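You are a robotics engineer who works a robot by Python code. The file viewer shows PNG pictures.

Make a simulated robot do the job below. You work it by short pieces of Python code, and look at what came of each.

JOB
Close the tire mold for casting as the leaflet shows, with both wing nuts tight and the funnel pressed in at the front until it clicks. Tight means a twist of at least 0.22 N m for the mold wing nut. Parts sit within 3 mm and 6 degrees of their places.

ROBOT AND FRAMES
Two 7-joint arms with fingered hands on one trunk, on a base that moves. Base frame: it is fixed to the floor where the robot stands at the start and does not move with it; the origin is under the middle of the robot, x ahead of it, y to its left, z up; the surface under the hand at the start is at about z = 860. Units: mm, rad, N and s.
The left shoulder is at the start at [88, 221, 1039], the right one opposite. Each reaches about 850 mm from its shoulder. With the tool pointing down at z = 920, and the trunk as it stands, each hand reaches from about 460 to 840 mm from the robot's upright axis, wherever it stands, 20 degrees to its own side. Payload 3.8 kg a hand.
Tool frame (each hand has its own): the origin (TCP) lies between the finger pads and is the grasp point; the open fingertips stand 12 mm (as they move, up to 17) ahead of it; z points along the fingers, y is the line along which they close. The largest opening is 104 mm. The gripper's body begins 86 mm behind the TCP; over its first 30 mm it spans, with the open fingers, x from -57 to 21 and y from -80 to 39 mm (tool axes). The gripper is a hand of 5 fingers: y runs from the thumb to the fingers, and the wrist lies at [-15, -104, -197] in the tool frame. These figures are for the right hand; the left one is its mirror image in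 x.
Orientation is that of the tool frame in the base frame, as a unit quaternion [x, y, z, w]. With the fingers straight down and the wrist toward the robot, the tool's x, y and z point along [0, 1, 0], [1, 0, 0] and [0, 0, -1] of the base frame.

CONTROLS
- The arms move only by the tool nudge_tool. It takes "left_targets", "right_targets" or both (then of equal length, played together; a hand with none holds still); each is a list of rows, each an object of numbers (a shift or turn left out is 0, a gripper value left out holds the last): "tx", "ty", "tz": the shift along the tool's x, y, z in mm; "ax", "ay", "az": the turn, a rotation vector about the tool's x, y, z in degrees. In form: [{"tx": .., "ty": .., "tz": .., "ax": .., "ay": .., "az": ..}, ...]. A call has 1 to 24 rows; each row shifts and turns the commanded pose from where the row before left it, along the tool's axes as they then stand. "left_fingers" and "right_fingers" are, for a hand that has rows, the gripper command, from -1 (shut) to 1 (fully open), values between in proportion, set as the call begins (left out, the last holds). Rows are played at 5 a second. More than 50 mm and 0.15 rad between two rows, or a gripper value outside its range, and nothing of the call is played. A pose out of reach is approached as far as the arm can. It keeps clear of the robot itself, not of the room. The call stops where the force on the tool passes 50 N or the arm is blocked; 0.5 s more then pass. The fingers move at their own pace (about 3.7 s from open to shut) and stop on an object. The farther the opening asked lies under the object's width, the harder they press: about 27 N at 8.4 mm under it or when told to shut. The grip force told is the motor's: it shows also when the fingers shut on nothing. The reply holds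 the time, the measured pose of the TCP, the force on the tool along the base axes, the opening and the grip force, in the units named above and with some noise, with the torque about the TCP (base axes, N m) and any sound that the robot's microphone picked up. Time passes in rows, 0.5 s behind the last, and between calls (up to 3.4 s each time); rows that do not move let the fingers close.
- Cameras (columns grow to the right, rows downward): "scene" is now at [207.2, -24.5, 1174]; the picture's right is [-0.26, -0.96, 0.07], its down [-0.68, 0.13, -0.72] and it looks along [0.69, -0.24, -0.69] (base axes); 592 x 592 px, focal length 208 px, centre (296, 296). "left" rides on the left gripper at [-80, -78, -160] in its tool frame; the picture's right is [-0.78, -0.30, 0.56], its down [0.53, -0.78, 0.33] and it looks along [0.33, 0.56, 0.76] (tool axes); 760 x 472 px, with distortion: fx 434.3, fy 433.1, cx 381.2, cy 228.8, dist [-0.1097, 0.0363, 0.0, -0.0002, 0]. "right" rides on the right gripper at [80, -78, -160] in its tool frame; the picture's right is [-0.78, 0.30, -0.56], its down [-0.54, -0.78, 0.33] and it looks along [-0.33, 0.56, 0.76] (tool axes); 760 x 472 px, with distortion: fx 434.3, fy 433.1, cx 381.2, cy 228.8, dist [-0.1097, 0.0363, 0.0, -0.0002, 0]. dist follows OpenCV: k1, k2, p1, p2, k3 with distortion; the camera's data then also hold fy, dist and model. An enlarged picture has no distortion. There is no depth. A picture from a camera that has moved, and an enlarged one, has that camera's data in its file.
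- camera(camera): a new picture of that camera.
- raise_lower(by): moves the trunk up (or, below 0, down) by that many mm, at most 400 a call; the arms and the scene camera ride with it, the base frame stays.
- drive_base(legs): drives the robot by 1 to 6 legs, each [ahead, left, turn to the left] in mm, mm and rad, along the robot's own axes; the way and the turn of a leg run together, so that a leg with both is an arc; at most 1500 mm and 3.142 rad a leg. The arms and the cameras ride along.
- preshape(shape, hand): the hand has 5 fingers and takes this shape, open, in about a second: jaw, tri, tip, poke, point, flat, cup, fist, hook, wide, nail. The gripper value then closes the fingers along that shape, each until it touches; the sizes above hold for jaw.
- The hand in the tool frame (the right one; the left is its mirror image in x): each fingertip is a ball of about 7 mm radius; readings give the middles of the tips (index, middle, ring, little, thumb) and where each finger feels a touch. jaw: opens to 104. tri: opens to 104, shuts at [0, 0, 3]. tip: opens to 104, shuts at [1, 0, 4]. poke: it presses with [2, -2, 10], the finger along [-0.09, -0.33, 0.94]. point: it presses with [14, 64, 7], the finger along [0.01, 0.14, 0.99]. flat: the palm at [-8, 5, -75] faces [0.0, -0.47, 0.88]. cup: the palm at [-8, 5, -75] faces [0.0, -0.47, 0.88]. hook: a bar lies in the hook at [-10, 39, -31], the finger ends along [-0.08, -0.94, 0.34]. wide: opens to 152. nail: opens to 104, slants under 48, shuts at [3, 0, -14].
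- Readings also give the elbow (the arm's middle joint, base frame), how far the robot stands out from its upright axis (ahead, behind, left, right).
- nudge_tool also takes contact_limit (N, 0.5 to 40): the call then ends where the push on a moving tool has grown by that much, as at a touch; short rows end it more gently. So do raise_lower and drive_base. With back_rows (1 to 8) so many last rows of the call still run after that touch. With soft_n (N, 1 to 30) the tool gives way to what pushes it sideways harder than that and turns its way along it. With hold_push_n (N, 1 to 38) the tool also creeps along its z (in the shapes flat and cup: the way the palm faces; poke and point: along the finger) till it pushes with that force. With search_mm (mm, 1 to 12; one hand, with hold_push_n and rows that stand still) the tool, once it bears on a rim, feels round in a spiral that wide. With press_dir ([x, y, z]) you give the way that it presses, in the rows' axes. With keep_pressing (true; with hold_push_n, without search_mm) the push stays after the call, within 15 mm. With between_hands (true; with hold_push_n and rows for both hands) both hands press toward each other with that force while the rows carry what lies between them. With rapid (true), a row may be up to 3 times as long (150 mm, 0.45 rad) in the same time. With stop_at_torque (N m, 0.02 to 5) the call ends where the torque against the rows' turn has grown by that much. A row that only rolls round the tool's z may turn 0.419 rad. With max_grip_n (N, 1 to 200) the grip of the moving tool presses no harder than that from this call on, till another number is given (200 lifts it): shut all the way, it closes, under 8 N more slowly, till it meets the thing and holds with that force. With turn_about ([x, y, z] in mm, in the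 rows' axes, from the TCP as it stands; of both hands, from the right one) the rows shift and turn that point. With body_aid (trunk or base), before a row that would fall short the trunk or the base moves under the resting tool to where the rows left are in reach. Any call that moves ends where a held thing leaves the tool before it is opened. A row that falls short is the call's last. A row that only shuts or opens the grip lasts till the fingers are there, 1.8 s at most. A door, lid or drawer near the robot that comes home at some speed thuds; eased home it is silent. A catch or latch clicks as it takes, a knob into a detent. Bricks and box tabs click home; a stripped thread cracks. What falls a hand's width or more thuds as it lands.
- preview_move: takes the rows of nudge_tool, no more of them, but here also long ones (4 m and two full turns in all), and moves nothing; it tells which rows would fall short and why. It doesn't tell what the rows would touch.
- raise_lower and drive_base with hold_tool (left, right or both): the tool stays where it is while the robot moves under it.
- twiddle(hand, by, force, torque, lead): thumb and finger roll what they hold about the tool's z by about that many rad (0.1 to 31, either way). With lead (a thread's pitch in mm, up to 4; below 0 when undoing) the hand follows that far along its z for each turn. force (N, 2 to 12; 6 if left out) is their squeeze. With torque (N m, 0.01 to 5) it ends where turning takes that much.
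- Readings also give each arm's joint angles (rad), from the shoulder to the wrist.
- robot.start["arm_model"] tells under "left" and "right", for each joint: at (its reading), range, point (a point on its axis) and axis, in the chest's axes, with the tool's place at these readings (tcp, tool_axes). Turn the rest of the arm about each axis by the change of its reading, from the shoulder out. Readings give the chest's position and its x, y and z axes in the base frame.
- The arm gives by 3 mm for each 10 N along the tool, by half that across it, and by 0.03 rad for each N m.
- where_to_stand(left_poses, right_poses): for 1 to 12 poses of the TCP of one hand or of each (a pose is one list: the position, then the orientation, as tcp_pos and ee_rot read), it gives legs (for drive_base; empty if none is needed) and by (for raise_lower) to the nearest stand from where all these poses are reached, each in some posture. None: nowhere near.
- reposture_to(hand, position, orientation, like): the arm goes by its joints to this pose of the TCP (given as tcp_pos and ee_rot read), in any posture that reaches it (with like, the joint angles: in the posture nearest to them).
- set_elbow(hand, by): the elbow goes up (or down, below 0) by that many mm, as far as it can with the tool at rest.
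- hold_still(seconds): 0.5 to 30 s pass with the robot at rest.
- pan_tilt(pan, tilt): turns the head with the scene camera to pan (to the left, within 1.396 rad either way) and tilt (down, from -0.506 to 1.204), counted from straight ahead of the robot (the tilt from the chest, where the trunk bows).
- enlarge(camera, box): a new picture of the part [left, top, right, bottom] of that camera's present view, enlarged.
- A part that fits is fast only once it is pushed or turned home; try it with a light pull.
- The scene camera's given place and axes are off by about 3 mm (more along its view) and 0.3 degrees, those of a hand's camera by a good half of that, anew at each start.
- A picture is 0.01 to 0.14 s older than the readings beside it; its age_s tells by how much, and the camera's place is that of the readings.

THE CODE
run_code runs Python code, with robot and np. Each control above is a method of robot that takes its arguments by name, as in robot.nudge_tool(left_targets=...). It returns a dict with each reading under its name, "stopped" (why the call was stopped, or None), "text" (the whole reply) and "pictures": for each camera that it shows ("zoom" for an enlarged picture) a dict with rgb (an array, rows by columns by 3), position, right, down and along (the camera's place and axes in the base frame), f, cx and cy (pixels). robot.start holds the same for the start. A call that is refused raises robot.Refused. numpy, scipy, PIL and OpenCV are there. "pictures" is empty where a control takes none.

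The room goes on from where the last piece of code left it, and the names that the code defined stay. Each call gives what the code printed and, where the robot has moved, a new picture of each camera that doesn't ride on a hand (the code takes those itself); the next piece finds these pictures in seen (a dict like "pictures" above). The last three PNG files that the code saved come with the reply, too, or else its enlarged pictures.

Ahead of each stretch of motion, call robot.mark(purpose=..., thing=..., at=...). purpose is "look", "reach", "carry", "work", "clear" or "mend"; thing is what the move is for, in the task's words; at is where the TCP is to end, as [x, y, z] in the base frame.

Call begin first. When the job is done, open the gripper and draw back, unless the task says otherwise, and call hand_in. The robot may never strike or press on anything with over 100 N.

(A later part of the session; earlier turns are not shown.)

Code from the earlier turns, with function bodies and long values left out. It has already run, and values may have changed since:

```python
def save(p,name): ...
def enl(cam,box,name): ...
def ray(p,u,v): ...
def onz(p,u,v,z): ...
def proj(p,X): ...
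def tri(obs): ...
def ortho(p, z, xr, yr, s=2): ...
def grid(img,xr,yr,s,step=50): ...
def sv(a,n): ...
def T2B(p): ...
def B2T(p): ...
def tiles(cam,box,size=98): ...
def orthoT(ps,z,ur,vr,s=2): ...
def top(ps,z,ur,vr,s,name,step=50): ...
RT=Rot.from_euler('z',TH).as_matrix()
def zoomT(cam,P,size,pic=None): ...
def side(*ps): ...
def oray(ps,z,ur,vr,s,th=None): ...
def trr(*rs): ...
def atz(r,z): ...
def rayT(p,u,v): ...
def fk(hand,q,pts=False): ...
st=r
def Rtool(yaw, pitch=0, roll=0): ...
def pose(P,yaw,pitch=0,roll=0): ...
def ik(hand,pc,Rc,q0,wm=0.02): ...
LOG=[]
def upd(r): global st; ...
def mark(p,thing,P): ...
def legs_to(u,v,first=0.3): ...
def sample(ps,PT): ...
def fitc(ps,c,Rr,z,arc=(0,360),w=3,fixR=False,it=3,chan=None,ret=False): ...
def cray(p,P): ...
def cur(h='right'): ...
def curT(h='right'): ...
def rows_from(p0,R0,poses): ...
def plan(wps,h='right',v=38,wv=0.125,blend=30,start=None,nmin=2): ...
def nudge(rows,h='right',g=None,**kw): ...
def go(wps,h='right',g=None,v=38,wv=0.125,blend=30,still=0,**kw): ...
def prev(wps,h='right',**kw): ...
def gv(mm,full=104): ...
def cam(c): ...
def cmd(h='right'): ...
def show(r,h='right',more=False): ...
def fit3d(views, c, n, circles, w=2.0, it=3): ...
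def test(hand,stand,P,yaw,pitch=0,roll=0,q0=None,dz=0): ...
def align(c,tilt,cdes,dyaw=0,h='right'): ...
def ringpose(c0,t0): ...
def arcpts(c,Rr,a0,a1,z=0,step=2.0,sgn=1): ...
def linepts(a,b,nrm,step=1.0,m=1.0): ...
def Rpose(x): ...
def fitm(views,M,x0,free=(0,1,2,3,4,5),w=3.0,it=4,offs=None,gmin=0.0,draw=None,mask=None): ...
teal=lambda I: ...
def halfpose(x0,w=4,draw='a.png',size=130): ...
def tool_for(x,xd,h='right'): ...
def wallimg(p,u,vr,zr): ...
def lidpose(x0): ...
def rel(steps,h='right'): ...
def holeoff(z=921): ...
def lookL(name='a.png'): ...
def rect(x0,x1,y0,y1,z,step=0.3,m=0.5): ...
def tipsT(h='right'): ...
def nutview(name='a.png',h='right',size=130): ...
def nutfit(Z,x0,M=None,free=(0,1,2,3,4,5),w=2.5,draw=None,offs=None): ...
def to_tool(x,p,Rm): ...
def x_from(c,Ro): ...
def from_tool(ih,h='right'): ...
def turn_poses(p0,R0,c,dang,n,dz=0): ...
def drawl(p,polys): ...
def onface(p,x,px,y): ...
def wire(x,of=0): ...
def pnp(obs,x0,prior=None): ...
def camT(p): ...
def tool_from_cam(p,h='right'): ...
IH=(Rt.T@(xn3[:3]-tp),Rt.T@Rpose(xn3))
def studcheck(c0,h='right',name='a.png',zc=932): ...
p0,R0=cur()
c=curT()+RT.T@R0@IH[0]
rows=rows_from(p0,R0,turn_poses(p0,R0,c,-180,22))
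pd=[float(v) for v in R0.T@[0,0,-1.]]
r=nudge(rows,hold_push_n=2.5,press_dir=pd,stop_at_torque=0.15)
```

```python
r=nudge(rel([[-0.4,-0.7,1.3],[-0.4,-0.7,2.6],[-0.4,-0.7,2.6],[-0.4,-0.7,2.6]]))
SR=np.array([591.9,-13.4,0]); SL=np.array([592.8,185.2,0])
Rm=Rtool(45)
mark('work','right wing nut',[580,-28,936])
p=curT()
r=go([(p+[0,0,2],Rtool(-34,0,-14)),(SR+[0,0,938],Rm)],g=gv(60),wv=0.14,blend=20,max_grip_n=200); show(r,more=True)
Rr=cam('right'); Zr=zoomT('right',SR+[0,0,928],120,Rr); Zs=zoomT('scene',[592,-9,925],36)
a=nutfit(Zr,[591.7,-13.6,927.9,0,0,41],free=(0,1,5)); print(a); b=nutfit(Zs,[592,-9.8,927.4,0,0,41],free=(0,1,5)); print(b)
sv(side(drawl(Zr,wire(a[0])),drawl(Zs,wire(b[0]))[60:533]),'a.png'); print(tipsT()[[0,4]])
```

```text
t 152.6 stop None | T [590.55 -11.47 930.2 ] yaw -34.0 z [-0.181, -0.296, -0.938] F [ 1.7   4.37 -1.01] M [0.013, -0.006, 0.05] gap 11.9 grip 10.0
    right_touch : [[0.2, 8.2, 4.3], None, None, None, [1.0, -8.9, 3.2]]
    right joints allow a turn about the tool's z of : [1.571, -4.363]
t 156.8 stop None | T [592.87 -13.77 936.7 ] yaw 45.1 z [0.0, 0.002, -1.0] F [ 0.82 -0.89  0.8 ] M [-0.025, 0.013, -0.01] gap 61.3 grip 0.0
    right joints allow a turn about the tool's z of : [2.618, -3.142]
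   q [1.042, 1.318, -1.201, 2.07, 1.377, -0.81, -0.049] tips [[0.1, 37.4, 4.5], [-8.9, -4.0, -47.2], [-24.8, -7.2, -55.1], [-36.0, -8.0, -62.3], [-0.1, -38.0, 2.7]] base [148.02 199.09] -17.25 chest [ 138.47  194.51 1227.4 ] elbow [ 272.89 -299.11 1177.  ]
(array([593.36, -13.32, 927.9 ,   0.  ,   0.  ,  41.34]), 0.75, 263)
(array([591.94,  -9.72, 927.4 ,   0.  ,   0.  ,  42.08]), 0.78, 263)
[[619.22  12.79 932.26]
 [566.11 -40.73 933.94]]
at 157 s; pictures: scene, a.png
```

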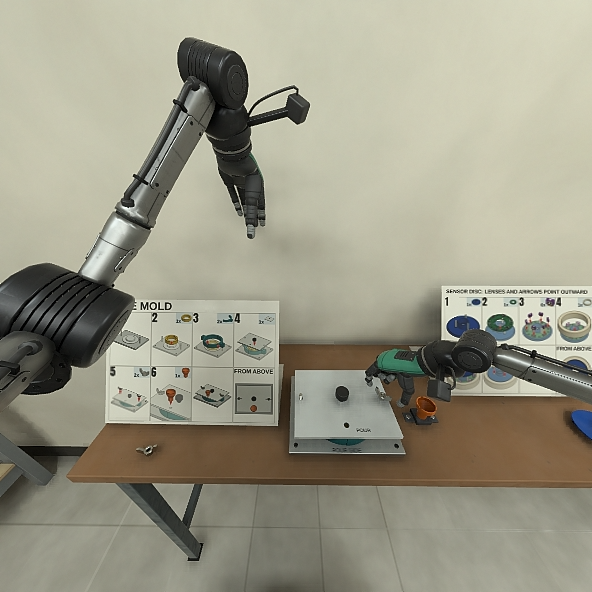

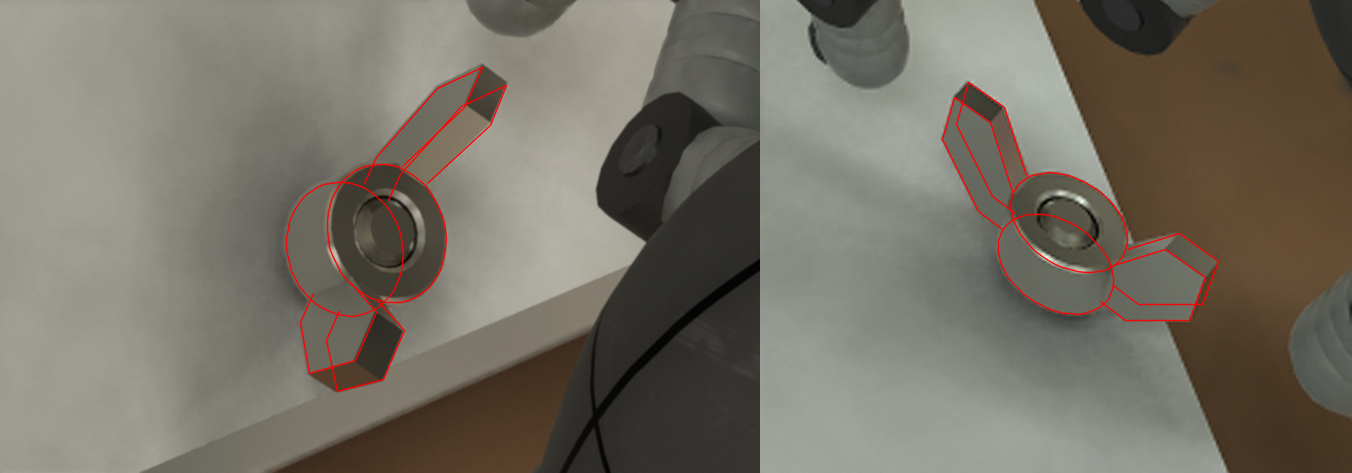

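```python
def pol(c,a,Rr,z): return np.array([c[0]+Rr*np.cos(np.radians(a)),c[1]+Rr*np.sin(np.radians(a)),z])
def tiprows(pts,h='right',f=0,tip=None):
    p0,R0=cur(h); p0=cmd(h); off=R0@np.array(st[h+'_fingertips'][f] if tip is None else tip)
    return rows_from(p0,R0,[(T2B(P)-off,R0) for P in pts])
def nutstate(cS,c,h='right',zg=927,f=0,name='a.png'):
    t=tipsT(h)[f]; d=t[:2]-c[:2]; ang=np.degrees(np.arctan2(d[1],d[0])); rad=np.linalg.norm(d)
    Zs=zoomT('scene',np.r_[cS,925],36); s=fitc(Zs,cS,3.0,928,w=0.9,fixR=True)
    best=None
    for yw in ang-30+np.array([0,-12,12,-25,25,-45,-70,-100,-130]):
        for z in (zg,zg-1.5):
            try: b=nutfit(Zs,[s[0][0],s[0][1],z,0,0,yw],free=(2,5),w=2)
            except Exception: continue
            if best is None or b[1]*b[2]>best[1]*best[2]: best=b
    F=B2T(st.get(h+'_mean force',st[h+'_ft_force'])); Mz=st[h+'_moment'][2]; e=curT(h)[:2]-c[:2]
    print('tip ang %.0f r %.1f z %.1f'%(ang,rad,t[2]),'| stud',s[0][:2],s[2],'| nut z %.2f yaw %.1f q %.2f'%(best[0][2],best[0][5]%180,best[1]),'| torque tip %.3f ft %.3f'%(d[0]*F[1]-d[1]*F[0],Mz+e[0]*F[1]-e[1]*F[0]))
    Zr=zoomT(h,np.r_[c[:2],928],130)
    sv(side(Zr,drawl(Zs,wire(best[0]))[60:533]),name); return best[0]
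SR=np.array([592.6,-13.5,0]); cSR=np.array([591.95,-9.75])
pts=[pol(SR,58,34,932.5),pol(SR,76,27,932.5),pol(SR,85,20,932.5)]+[pol(SR,85-30*k,18.3,932.3-1.25*k/12) for k in range(1,22)]
r=nudge(tiprows(pts))
xs=nutstate(cSR,SR,zg=926)
```

```text
t 162.1 stop None | T [547.05 -39.07 934.3 ] yaw 44.8 z [0.0, 0.002, -1.0] F [-0.08 -2.66 -0.1 ] M [-0.006, -0.013, -0.06] gap 56.3 grip 0.1
    right_touch : [[2.8, 41.3, 0.3], None, None, None, None]
    right joints allow a turn about the tool's z of : [2.618, -3.142]
tip ang -173 r 23.1 z 930.7 | stud [591.9   -9.63] 0.66 | nut z 925.20 yaw 153.2 q 0.55 | torque tip 60.631 ft 118.787
at 163 s; pictures: scene, a.png
```

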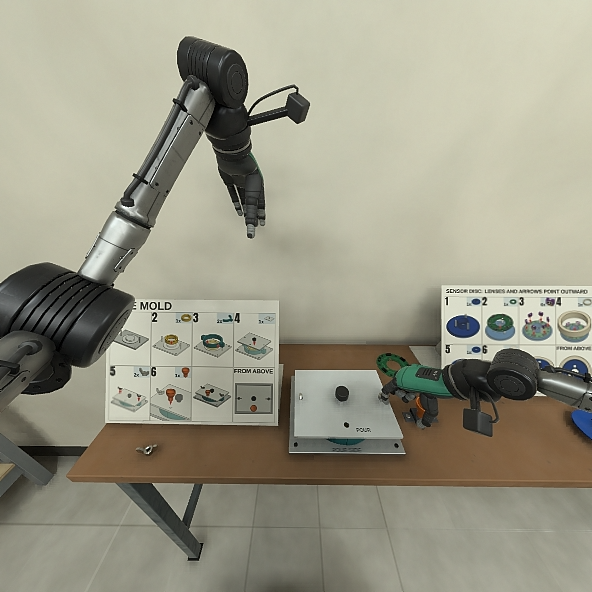

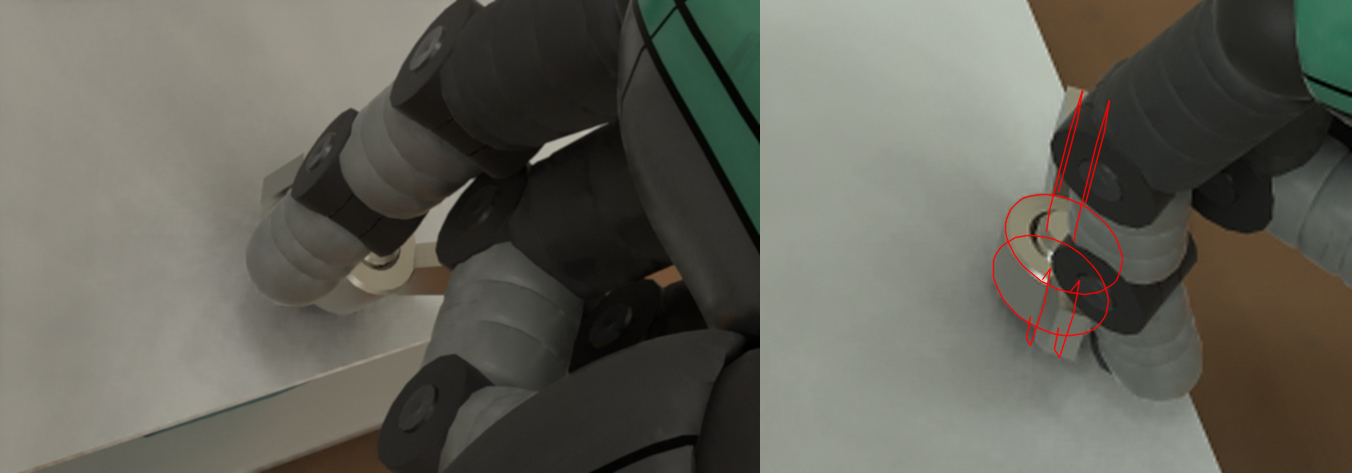

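```python
show(st,more=True); print(B2T(cmd()))
TIP=[0.1,36.5,4.2]
def circ(c,a0,a1,z0,n,Rr=18.0): return [pol(c,a0+(a1-a0)*k/n,Rr,z0+1.25*(a1-a0)/360*k/n) for k in range(1,n+1)]
r=nudge(tiprows(circ(SR,-183,-183-288,930.3,20),tip=TIP),contact_limit=6); show(r,more=True)
xs=nutstate(cSR,SR,zg=925)
```

```text
q [1.042, 1.51, -1.264, 2.211, 1.421, -0.716, -0.082] tips [[0.1, 32.0, 3.7], [-8.9, -4.0, -47.2], [-24.8, -7.2, -55.1], [-36.0, -8.0, -62.3], [-0.1, -38.0, 2.7]] base [147.93 199.05] -17.25 chest [ 138.59  194.13 1226.9 ] elbow [ 224.86 -314.09 1206.3 ]
[548.62 -37.96 934.78]
t 167.3 stop None | T [559.85 -56.78 932.1 ] yaw 44.8 z [0.0, 0.002, -1.0] F [ 2.46 -1.41  0.5 ] M [-0.022, 0.003, -0.03] gap 59.4 grip 0.1
    right_touch : [[6.1, 35.7, -0.7], None, None, None, None]
    right joints allow a turn about the tool's z of : [2.618, -3.142]
   q [1.023, 1.508, -1.239, 2.143, 1.497, -0.714, -0.183] tips [[-0.4, 34.9, 4.5], [-8.9, -4.0, -47.2], [-24.8, -7.2, -55.1], [-36.0, -8.0, -62.3], [-0.1, -38.0, 2.7]] base [148.02 199.09] -17.25 chest [ 138.72  194.38 1226.9 ] elbow [ 224.86 -314.09 1206.3 ]
tip ang -112 r 20.5 z 927.7 | stud [591.97  -9.74] 0.71 | nut z 924.21 yaw 51.0 q 0.75 | torque tip 57.425 ft 152.442
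at 167 s; pictures: scene, a.png
```

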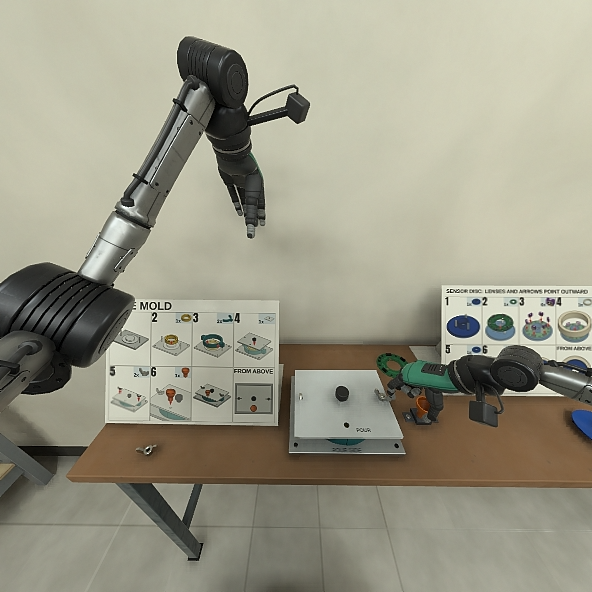

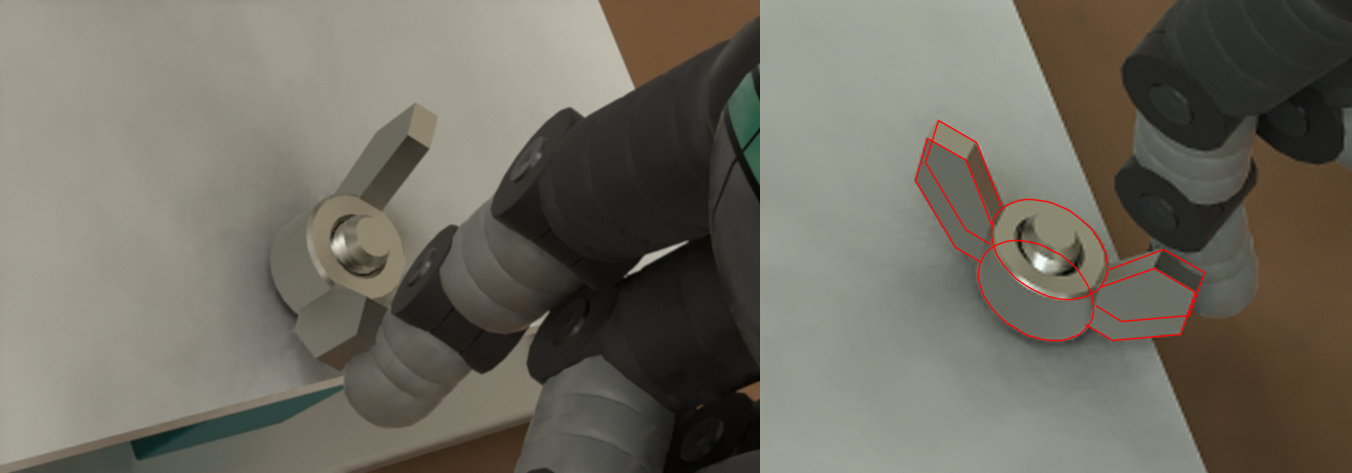

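```python
TIP=[0,35,4.2]
r=nudge(tiprows(circ(SR,-108,-108-190,928.6,20,Rr=16.8),tip=TIP)+[{'tz':0.0}]*3,contact_limit=4.5); show(r,more=True)
xs=nutstate(cSR,SR,zg=924.5)
```

```text
t 172.0 stop None | T [574.52 -22.99 932.7 ] yaw 45.2 z [0.0, 0.002, -1.0] F [-2.12  1.18  0.36] M [-0.003, 0.01, 0.06] gap 62.4 grip 0.1
    right_touch : [[-5.2, 37.4, 4.3], None, None, None, None]
    right joints allow a turn about the tool's z of : [2.618, -3.142]
   q [1.03, 1.389, -1.222, 2.128, 1.384, -0.768, -0.056] tips [[-0.3, 36.4, 4.6], [-8.9, -4.0, -47.2], [-24.8, -7.2, -55.1], [-36.0, -8.0, -62.3], [-0.1, -38.0, 2.7]] base [148.02 199.09] -17.25 chest [ 138.19  194.73 1226.9 ] elbow [ 253.94 -307.79 1186.1 ]
tip ang 64 r 17.9 z 928.2 | stud [591.94  -9.76] 0.81 | nut z 923.74 yaw 40.3 q 0.60 | torque tip 43.425 ft -41.433
at 172 s; pictures: scene, a.png
```

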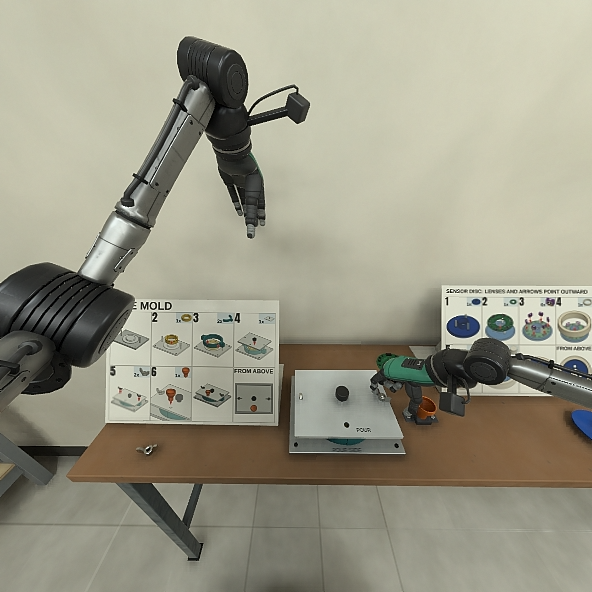

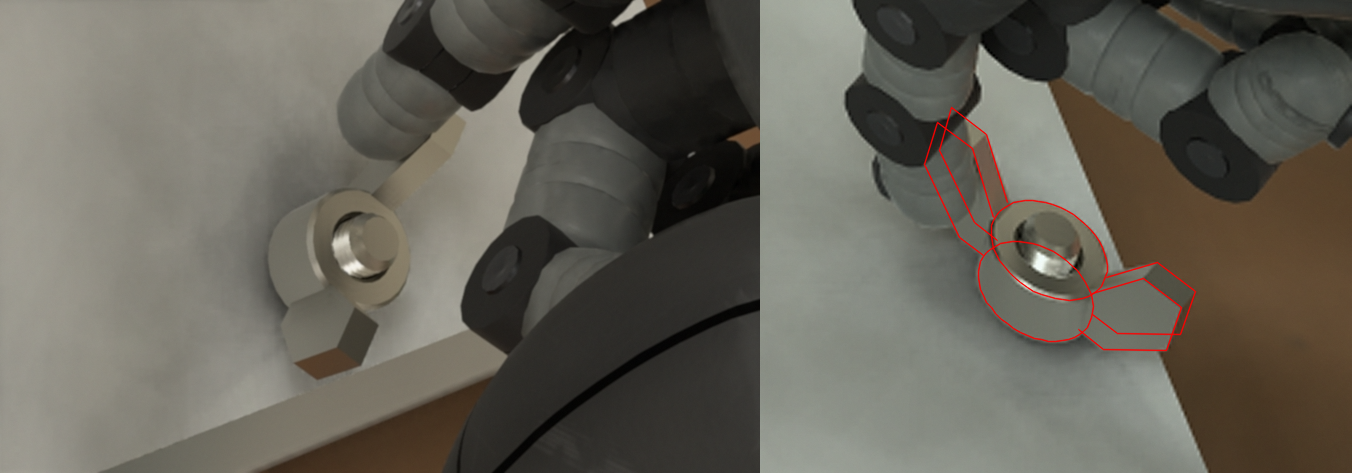

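```python
TIP=[0,36,4.2]
r=nudge(tiprows(circ(SR,62,62-190,928.0,20,Rr=16.8),tip=TIP)+[{'tz':0.0}]*3,contact_limit=4.5); show(r,more=True)
xs=nutstate(cSR,SR,zg=924)
```

```text
t 176.8 stop None | T [557.18 -54.38 932.  ] yaw 44.8 z [-0.001, 0.002, -1.0] F [ 2.8  -1.34 -0.21] M [-0.035, -0.053, -0.12] gap 59.1 grip 0.0
    right_touch : [[6.6, 38.6, -1.5], None, None, None, None]
    right joints allow a turn about the tool's z of : [2.618, -3.142]
   q [0.993, 1.511, -1.215, 2.162, 1.477, -0.71, -0.159] tips [[0.3, 36.2, 3.6], [-8.9, -4.0, -47.2], [-24.8, -7.2, -55.1], [-36.0, -8.0, -62.3], [-0.1, -38.0, 2.7]] base [148.02 199.09] -17.25 chest [ 138.97  194.25 1226.9 ] elbow [ 225.63 -317.41 1205.4 ]
tip ang -123 r 18.1 z 928.4 | stud [592.13  -9.8 ] 0.69 | nut z 922.81 yaw 33.4 q 0.76 | torque tip 55.782 ft 161.873
at 177 s; pictures: scene, a.png
```

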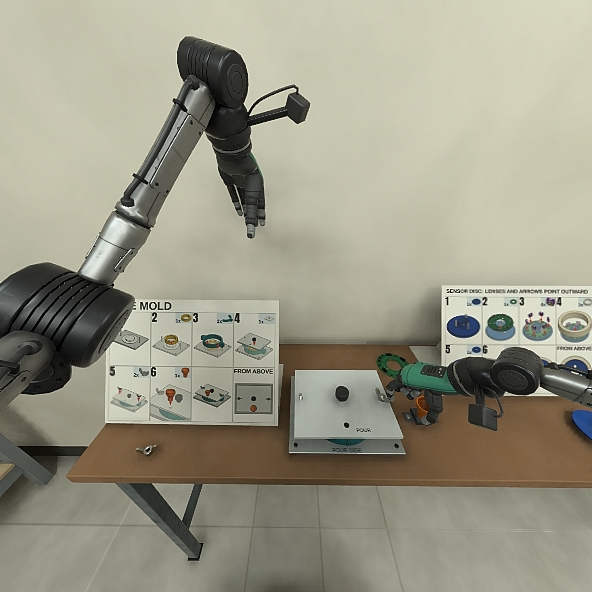

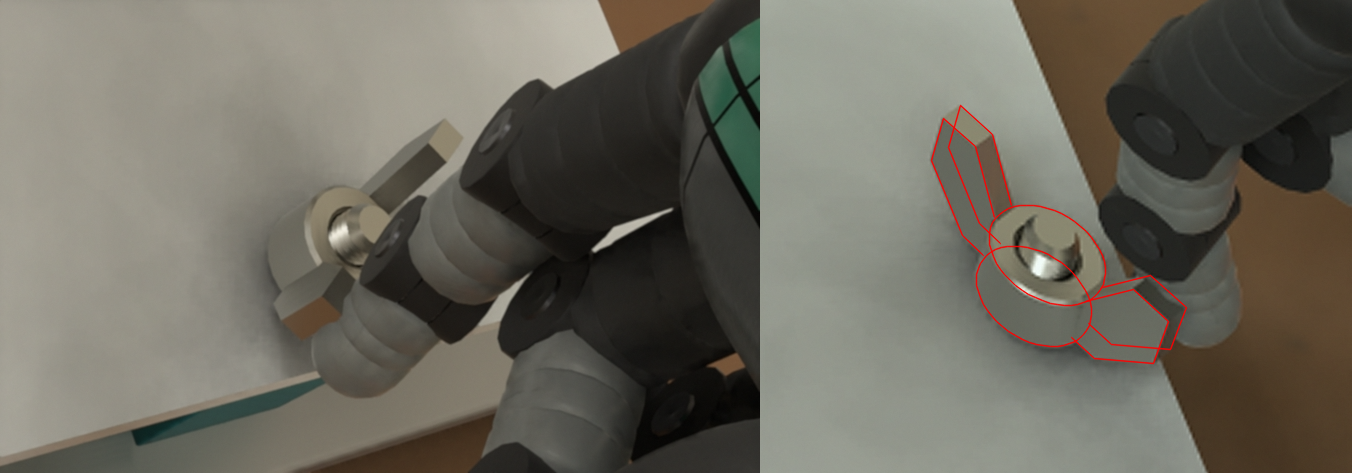

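```python
p=curT()
mark('work','right wing nut',SR+[0,0,931])
r=go([(p+[3,-2,17],None),(SR+[0,0,949],Rtool(80))],g=gv(21),v=12,wv=0.1,blend=10); show(r,more=True)
Rr=cam('right'); Zr=zoomT('right',SR+[0,0,933],140,Rr); a=nutfit(Zr,[592.6,-13.5,923.5,0,0,33],free=(0,1,5)); print(a); sv(drawl(Zr,wire(a[0])),'a.png'); print(tipsT()[[0,4]])
```

```text
t 179.1 stop None | T [592.03 -11.83 948.7 ] yaw 80.1 z [-0.002, 0.002, -1.0] F [-0.76 -0.56 -0.5 ] M [-0.025, -0.019, -0.02] gap 19.8 grip 0.1
    right joints allow a turn about the tool's z of : [3.316, -2.443]
   q [1.121, 1.185, -1.183, 1.827, 1.864, -1.089, -0.911] tips [[0.0, 17.0, 4.2], [-8.9, -4.0, -47.2], [-24.8, -7.2, -55.1], [-36.9, -7.6, -61.5], [1.0, -18.3, 3.4]] base [148.02 199.09] -17.25 chest [ 138.57  194.54 1227.2 ] elbow [ 307.84 -285.97 1170.1 ]
(array([591.87, -13.14, 923.5 ,   0.  ,   0.  ,  32.04]), 0.7, 251)
[[594.95   4.92 944.52]
 [587.89 -29.68 945.28]]
at 179 s; pictures: scene, a.png
```

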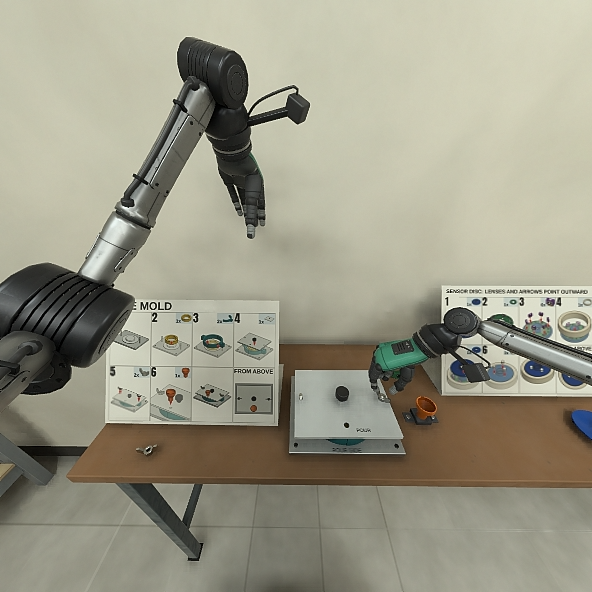

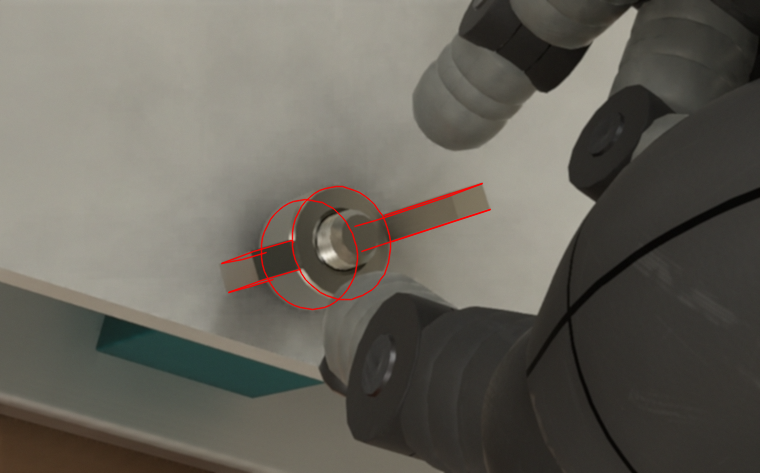

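```python
r=nudge(rel([[0.4,-0.6,-5,0,0,-1],[0.5,-0.8,-12,0,0,-4],[0.5,-0.8,-17,0,0,-8],[0.5,-0.8,-19,0,0,-12]]))
def twist(total,step,h='right',lim=0.2,still=0,**kw):
    n=int(round(total/step)); return nudge([{'az':float(step),'tz':1.25*step/360}]*n+[{'tz':0.0}]*still,h,stop_at_torque=lim,**kw)
def nutR(c,x0,h='right',name='a.png'):
    Rr=cam(h); Zr=zoomT(h,np.r_[c[:2],927],130,Rr); best=None
    for dy in (0,-10,10,20):
        b=nutfit(Zr,np.array(x0,float)+[0,0,0,0,0,dy],free=(0,1,5))
        if best is None or b[1]*b[2]>best[1]*best[2]: best=b
    print('nut',best); sv(drawl(Zr,wire(best[0])),name); return best[0]
def yawT(h='right'): Rm=RT.T@cur(h)[1]; return np.degrees(np.arctan2(Rm[1,1],Rm[0,1]))
if abs(r['right_ft_force'][2])<3:
    r=twist(96,4); show(r,more=True)
xs=nutR(SR,[592,-13.3,923.3,0,0,yawT()-27])
```

```text
t 180.3 stop None | T [591.05 -12.36 930.3 ] yaw 68.0 z [-0.002, 0.008, -1.0] F [-0.73  0.29 -0.2 ] M [0.01, 0.003, 0.02] gap 19.9 grip 0.2
    right joints allow a turn about the tool's z of : [3.142, -2.618]
t 187.4 stop None | T [592.29 -11.01 930.1 ] yaw -27.1 z [0.002, 0.004, -1.0] F [1.59 1.57 0.4 ] M [-0.003, 0.01, 0.2] gap 21.0 grip 0.4
    right_touch : [[-3.9, 13.3, 3.1], None, None, None, [1.2, -15.1, 1.1]]
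    right joints allow a turn about the tool's z of : [1.396, -4.363]
   q [1.031, 1.049, -1.246, 2.218, 0.565, -1.593, 1.595] tips [[0.5, 16.6, 2.9], [-8.6, -3.4, -49.0], [-23.8, -6.0, -56.9], [-36.0, -7.9, -63.3], [-5.3, -17.3, 1.8]] base [148.02 199.09] -17.25 chest [ 137.37  194.99 1227.2 ] elbow [ 327.06 -261.01 1136.7 ]
nut (array([592.92, -14.24, 923.3 ,   0.  ,   0.  , -50.41]), 0.56, 220)
at 187 s; pictures: scene, a.png
```

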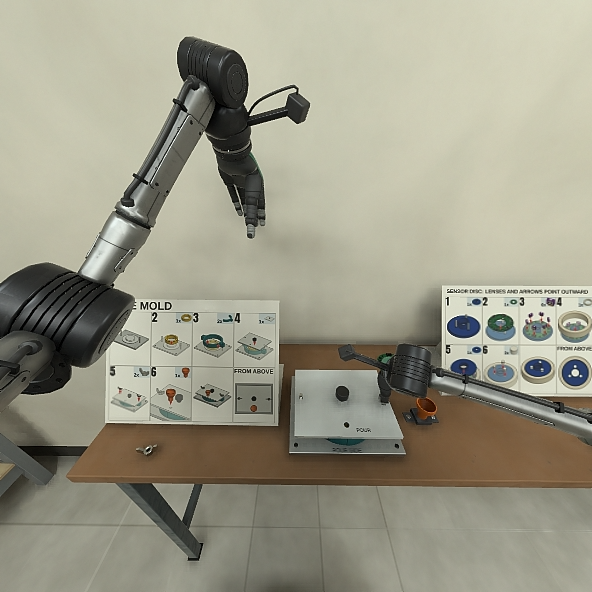

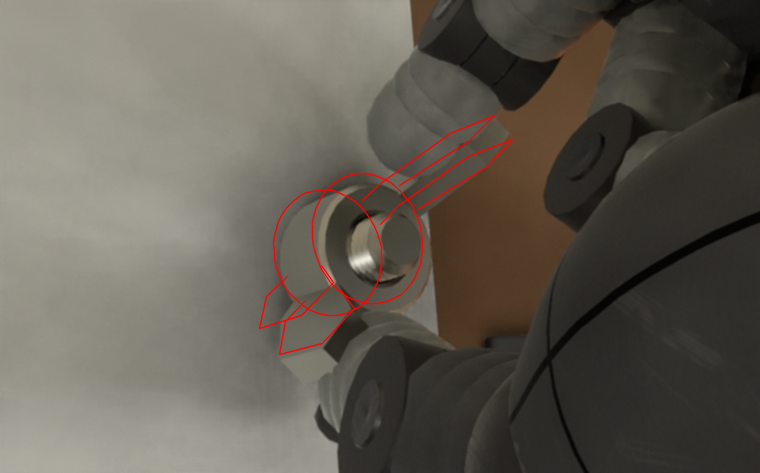

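```python
def nutR(c,x0,h='right',name='a.png'):
    Rr=cam(h); Zr=zoomT(h,np.r_[c[:2],927],130,Rr); best=None
    for dy in (0,-8,8,16):
      for d in ([0,0],[1.2,0],[-1.2,0],[0,1.2],[0,-1.2]):
        b=nutfit(Zr,np.array(x0,float)+[d[0],d[1],0,0,0,dy],free=(0,1,5),w=1.5)
        if best is None or b[1]*b[2]>best[1]*best[2]: best=b
    print('nut',best); sv(drawl(Zr,wire(best[0])),name); return best[0]
xs=nutR(SR,[593,-15,923.3,0,0,-42],name='b.png')
r=twist(9,3,lim=0.11); show(r,more=True)
xs=nutR(SR,xs-[0,0,0,0,0,8])
```

```text
nut (array([591.76, -15.22, 923.3 ,   0.  ,   0.  , -46.57]), 0.67, 238)
t 188.5 stop None | T [592.73 -11.08 930.1 ] yaw -36.5 z [-0.003, 0.0, -1.0] F [ 2.04  1.5  -0.8 ] M [0.066, -0.01, 0.2] gap 20.9 grip 0.8
    right_touch : [[-3.4, 14.7, 3.0], None, None, None, [-0.3, -16.3, 0.6]]
    right joints allow a turn about the tool's z of : [1.222, -4.538]
   q [1.026, 0.976, -1.232, 2.18, 0.56, -1.731, 1.721] tips [[1.3, 16.1, 3.3], [-8.6, -3.4, -49.0], [-23.8, -6.0, -56.9], [-36.0, -7.9, -63.3], [-5.5, -17.2, 2.0]] base [148.02 199.09] -17.25 chest [ 137.52  194.83 1227.2 ] elbow [ 344.19 -249.97 1124.5 ]
nut (array([592.16, -14.8 , 923.3 ,   0.  ,   0.  , -54.72]), 0.68, 242)
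at 188 s; pictures: scene, b.png, a.png
```

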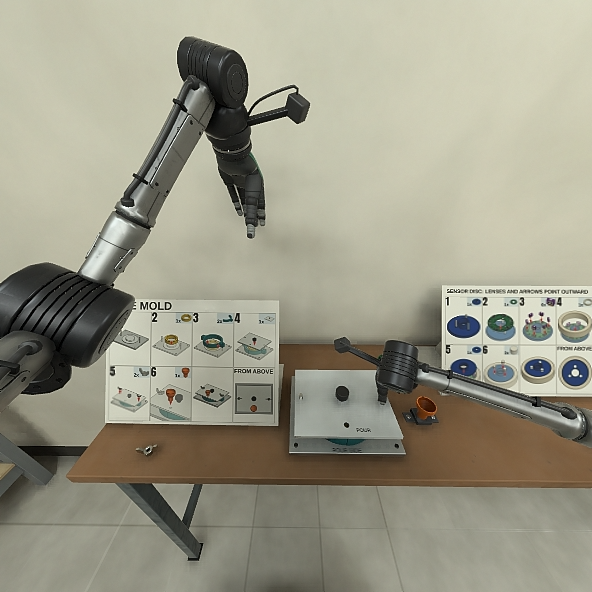

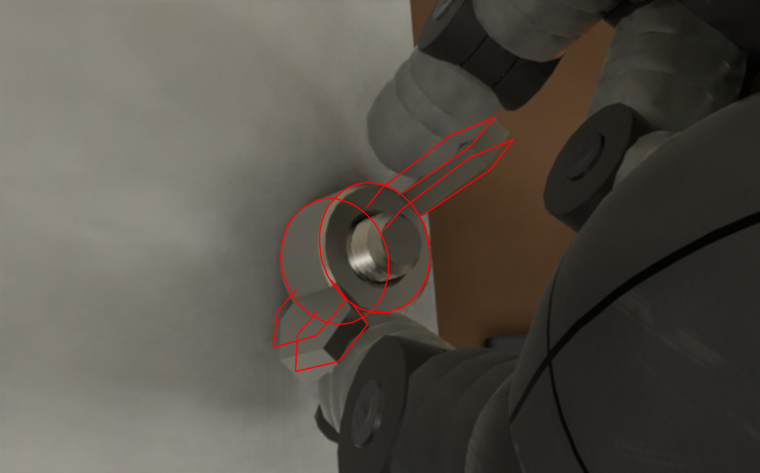

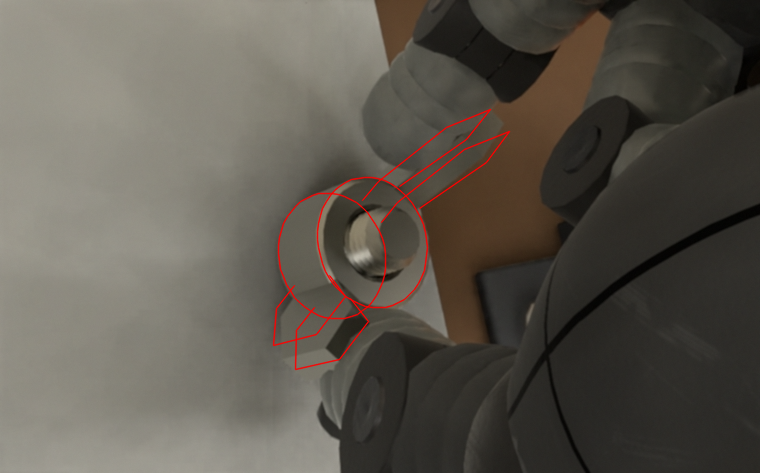

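```python
for k in range(3):
    r=twist(16,4,lim=0.1); show(r,more=True)
    xs=nutR(SR,xs-[0,0,0,0,0,15])
    if r['stopped'] or r['right_moment'][2]>0.285 or r['right_moment'][2]<0.15 or any('sound' in k_ or 'hear' in k_ for k_ in r): break
```

```text
t 189.7 stop None | T [593.33 -11.3  929.8 ] yaw -52.0 z [-0.004, 0.007, -1.0] F [ 3.84  1.46 -0.6 ] M [-0.039, -0.076, 0.33] gap 20.9 grip 0.6
    right_touch : [[-2.6, 14.6, 3.8], None, None, None, [-0.9, -18.2, -0.9]]
    right joints allow a turn about the tool's z of : [1.047, -4.712]
   q [1.033, 0.873, -1.22, 2.098, 0.586, -1.916, 1.936] tips [[0.8, 15.4, 3.2], [-8.6, -3.4, -49.0], [-23.8, -6.0, -56.9], [-36.0, -7.9, -63.3], [-7.3, -17.6, 2.2]] base [148.12 199.12] -17.25 chest [ 137.65  194.77 1226.9 ] elbow [ 359.68 -229.69 1115.3 ]
nut (array([591.43, -14.98, 923.3 ,   0.  ,   0.  , -67.2 ]), 0.75, 247)
at 190 s; pictures: scene, a.png
```

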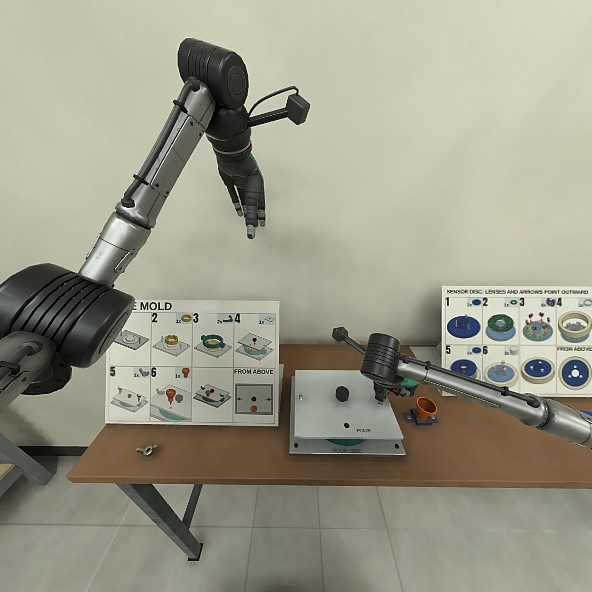

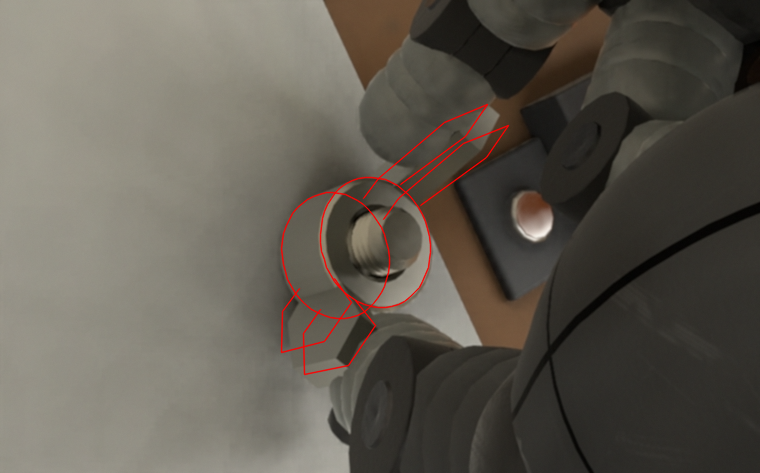

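```python
def mz(h='right',n=4):
    v=[]
    for k in range(n):
        r=upd(robot.hold_still(seconds=0.5)); v.append(r[h+'_moment'][2])
    print(v,np.mean(v),r[h+'_fingertips'][4]); return np.mean(v)
m=mz(n=3)
print('free Mz',np.mean([x['right_moment'][2] for x in LOG if 'right_touch' not in x]),np.std([x['right_moment'][2] for x in LOG if 'right_touch' not in x]),np.mean([x['left_moment'][2] for x in LOG]))
```

```text
[0.27, 0.28, 0.3] 0.2833333333333334 [-7.3, -17.6, 2.2]
free Mz 0.0038461538461538464 0.020014787432704136 -0.002345679012345679
at 191 s; pictures: scene
```

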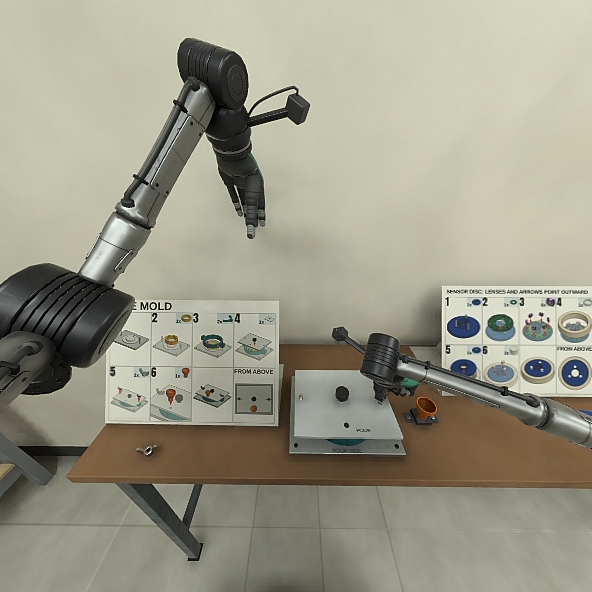

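```python
r=twist(8,4,lim=0.1); show(r,more=True)
xs=nutR(SR,xs-[0,0,0,0,0,7])
```

```text
t 192.1 stop stopped in row 2 (right hand): the torque grew by the amount asked; the commanded pose is now the measured one | T [593.49 -11.46 930.  ] yaw -57.2 z [0.004, 0.002, -1.0] F [2.98 0.55 0.1 ] M [0.019, -0.025, 0.25] gap 21.1 grip 0.3
    right_touch : [[-3.3, 15.3, 3.4], None, None, None, [-0.7, -18.4, -0.5]]
    right joints allow a turn about the tool's z of : [0.873, -4.887]
    stopped in row 2 (right hand) : the torque grew by the amount asked; the commanded pose is now the measured one
   q [1.03, 0.834, -1.211, 2.066, 0.586, -1.976, 2.005] tips [[0.8, 14.9, 3.8], [-8.6, -3.4, -49.0], [-23.8, -6.0, -56.9], [-36.0, -7.9, -63.3], [-7.3, -17.6, 2.2]] base [148.02 199.09] -17.25 chest [ 137.41  195.85 1229.2 ] elbow [ 365.32 -220.19 1110.5 ]
nut (array([591.1 , -14.97, 923.3 ,   0.  ,   0.  , -65.44]), 0.73, 251)
at 192 s; pictures: scene, a.png
```

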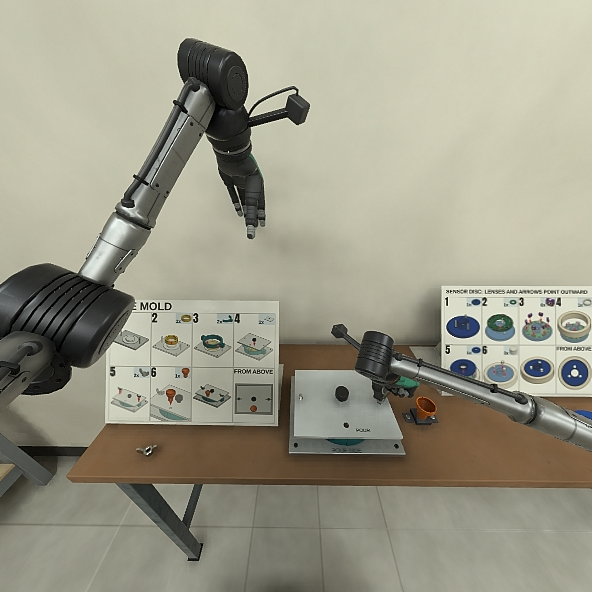

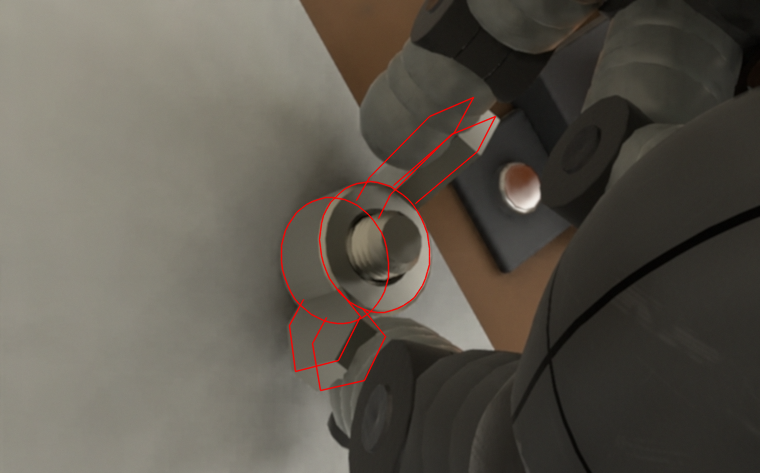

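```python
p=curT()
mark('clear','right wing nut',[577,-114,965])
r=go([(p+[-1,-1,1],Rtool(-35)),(p+[-1,-3,30],Rtool(-25)),([577,-114,965],Rtool(45))],v=26,wv=0.14,blend=12)
Zs=zoomT('scene',[592,-9,925],36); b=max([nutfit(Zs,[592,-9.8,922.7,0,0,y],free=(2,5)) for y in (-60,-66,-72)],key=lambda b:b[1]); print(b); NR=b[0]
sv(drawl(Zs,wire(b[0])),'a.png')
def spheres(h,op):
    y=op/2+7
    S=np.array([[0,y,4,7],[4,y+10,-18,9],[6,max(y+8,32),-42,10],[10,28,-82,13],[-10,27,-40,9],[-28,24,-44,9],[-45,16,-50,9],[-47,22,-85,11],[-45,-25,-110,13],[0,-y,3,7],[0,-y-12,-22,10],[0,-max(y,35),-55,13],[0,-45,-90,20],[-15,-62,-145,42],[-15,-104,-197,52],[80,-78,-160,26]],float)
    if h=='left': S[:,0]*=-1
    return S
def clear_leaf(P,Rm,h='left',op=20):
    S=spheres(h,op); X=np.array(P)+S[:,:3]@(RT.T@Rm).T
    a=np.array([553,860.]); b=np.array([703,1126.]); t=np.clip(((X[:,[0,2]]-a)@(b-a))/((b-a)@(b-a)),0,1)
    d=np.hypot(np.linalg.norm(X[:,[0,2]]-a-t[:,None]*(b-a),axis=1),np.maximum(0,np.maximum(236-X[:,1],X[:,1]-675)))-S[:,3]-2
    return round(d.min()),int(d.argmin())
print('stud',[(y,clear_leaf([593,185,930],Rtool(y))) for y in range(-140,121,20)])
for y in (-90,-60,-45,-30,0,30):
    print('circle',y,min(clear_leaf(pol(SL,a,18,927)-RT.T@Rtool(y)@[0,36,4],Rtool(y),op=60) for a in range(0,360,30)), min(clear_leaf(pol(SL,a,18,927)-RT.T@Rtool(y)@[0,-37,3],Rtool(y),op=60) for a in range(0,360,30)))
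Sx=cam('scene'); ZN1=zoomT('scene',[495,523,868],36,Sx)
x1=max([nutfit(ZN1,np.r_[atz(rayT(ZN1,306,294),870.3),0,0,y],free=(0,1,5)) for y in (92,100,108)],key=lambda b:b[1]); print(x1); x1=x1[0]
print('nut1',[(y,clear_leaf([497,523,872],Rtool(y),op=36),clear_leaf([497,523,915],Rtool(y),op=104)) for y in (-20,0,10)])
for y in (-10,10): print(test('left',(148,199),(497,523,872),y,q0=np.array([1.2,.5,-1.2,1.6,.7,-1.3,1])))
```

```text
t 195.6 stop None | T [ 577.31 -114.4   965.8 ] yaw 44.9 z [0.003, 0.003, -1.0] F [-0.19 -0.38  0.  ] M [-0.013, 0.006, 0.01] gap 23.2 grip 0.1
    right joints allow a turn about the tool's z of : [2.967, -2.793]
(array([592.  ,  -9.8 , 923.  ,   0.  ,   0.  , -66.69]), 0.7, 251)
stud [(-140, (-35, 14)), (-120, (-14, 14)), (-100, (5, 13)), (-80, (11, 8)), (-60, (16, 8)), (-40, (16, 7)), (-20, (3, 6)), (0, (1, 6)), (20, (8, 5)), (40, (14, 5)), (60, (14, 2)), (80, (11, 2)), (100, (14, 1)), (120, (20, 1))]
circle -90 (-14, 8) (3, 13)
circle -60 (-11, 6) (9, 8)
circle -45 (-9, 6) (1, 8)
circle -30 (-6, 6) (0, 8)
circle 0 (12, 5) (-11, 7)
circle 30 (20, 1) (-11, 7)
(array([494.05, 520.53, 870.3 ,   0.  ,   0.  , 100.36]), 0.88, 263)
nut1 [(-20, (24, 0), (17, 0)), (0, (22, 1), (13, 0)), (10, (22, 1), (14, 1))]
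(array([ 0.39,  1.77, -0.99,  2.32,  0.52, -0.51,  1.1 ]), np.float64(0.0), np.float64(0.19), array([ 181.,  711., 1263.]), array([ 397.,  556., 1069.]))
(array([ 0.36,  1.69, -0.95,  2.39,  0.38, -0.85,  1.49]), np.float64(0.0), np.float64(0.13), array([ 189.,  713., 1243.]), array([ 392.,  520., 1069.]))
at 196 s; pictures: scene, a.png
```

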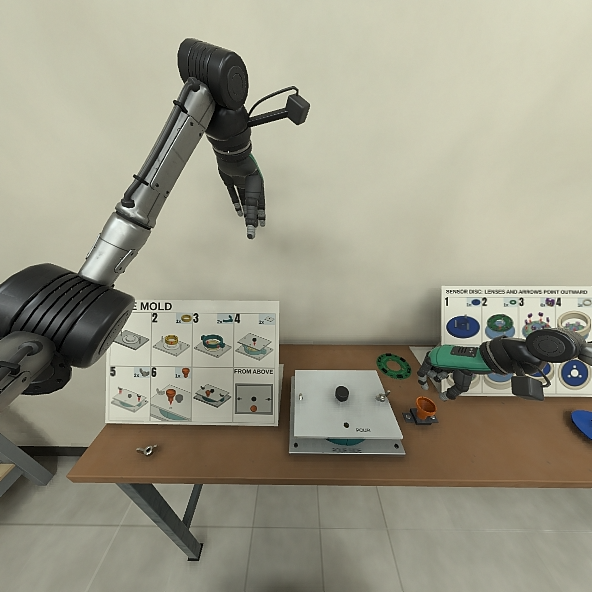

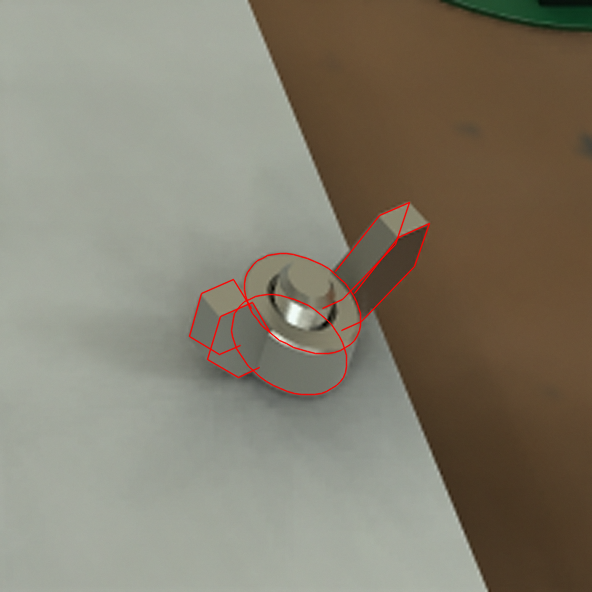

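```python
print(RT.T@Rtool(0,0,13)[:,2])
print('stud',[(y,clear_leaf([593,185,928],Rtool(y,0,13))) for y in range(-120,101,20)])
for y in (-30,0,30):
    print('circle',y,min(clear_leaf(pol(SL,a,18,927)-RT.T@Rtool(y,0,13)@[0,36,4],Rtool(y,0,13),op=60) for a in range(0,360,30)))
print(curT('left'))
W=[([590,420,1215],Rtool(-12,0,5)),([515,517,985],Rtool(-12,0,13)),([496,517,905],None)]
rows,poses=plan(W,'left',v=36,blend=50)
print([clear_leaf(B2T(p_),R_,op=104)[0] for p_,R_ in poses])
pp=poses[1::2]+[poses[-1],(T2B([496,517,871]),poses[-1][1]),(T2B([496,517,920]),poses[-1][1]),(T2B([505,400,975]),Rtool(-5,0,13)),(T2B([530,220,975]),Rtool(30,0,13)),(T2B([593,185,930]),Rtool(65,0,13))]
pp+=turn_poses(*pp[-1],[593,185,930],-140,4)
print(len(pp),robot.preview_move(left_targets=rows_from(*cur('left'),pp))['text'])
```

```text
[ 0.    0.22 -0.97]
stud [(-120, (9, 11)), (-100, (11, 10)), (-80, (17, 10)), (-60, (26, 10)), (-40, (25, 6)), (-20, (15, 6)), (0, (12, 6)), (20, (17, 5)), (40, (17, 5)), (60, (17, 4)), (80, (10, 2)), (100, (7, 2))]
circle -30 (6, 6)
circle 0 (22, 5)
circle 30 (23, 0)
[ 721.54  280.5  1292.3 ]
[157, 146, 127, 111, 99, 92, 83, 71, 65, 58, 52, 46, 39, 32, 22, 14, 10]
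18 left hand would fall short: row 12, 13 (row 12: joint 4 at its end (1 is at the shoulder); short by 114.0 mm and 0.105 rad; another posture of the arm reaches the last pose; with body_aid the robot looks for a place from which the rows are in reach)
left fingertips at the last pose, as now bent (base frame): [[614.0, -63.0, 927.0], [630.0, -65.0, 929.0], [646.0, -67.0, 937.0], [656.0, -65.0, 959.0], [625.0, 53.0, 929.0]]
at 196 s; pictures: scene
```

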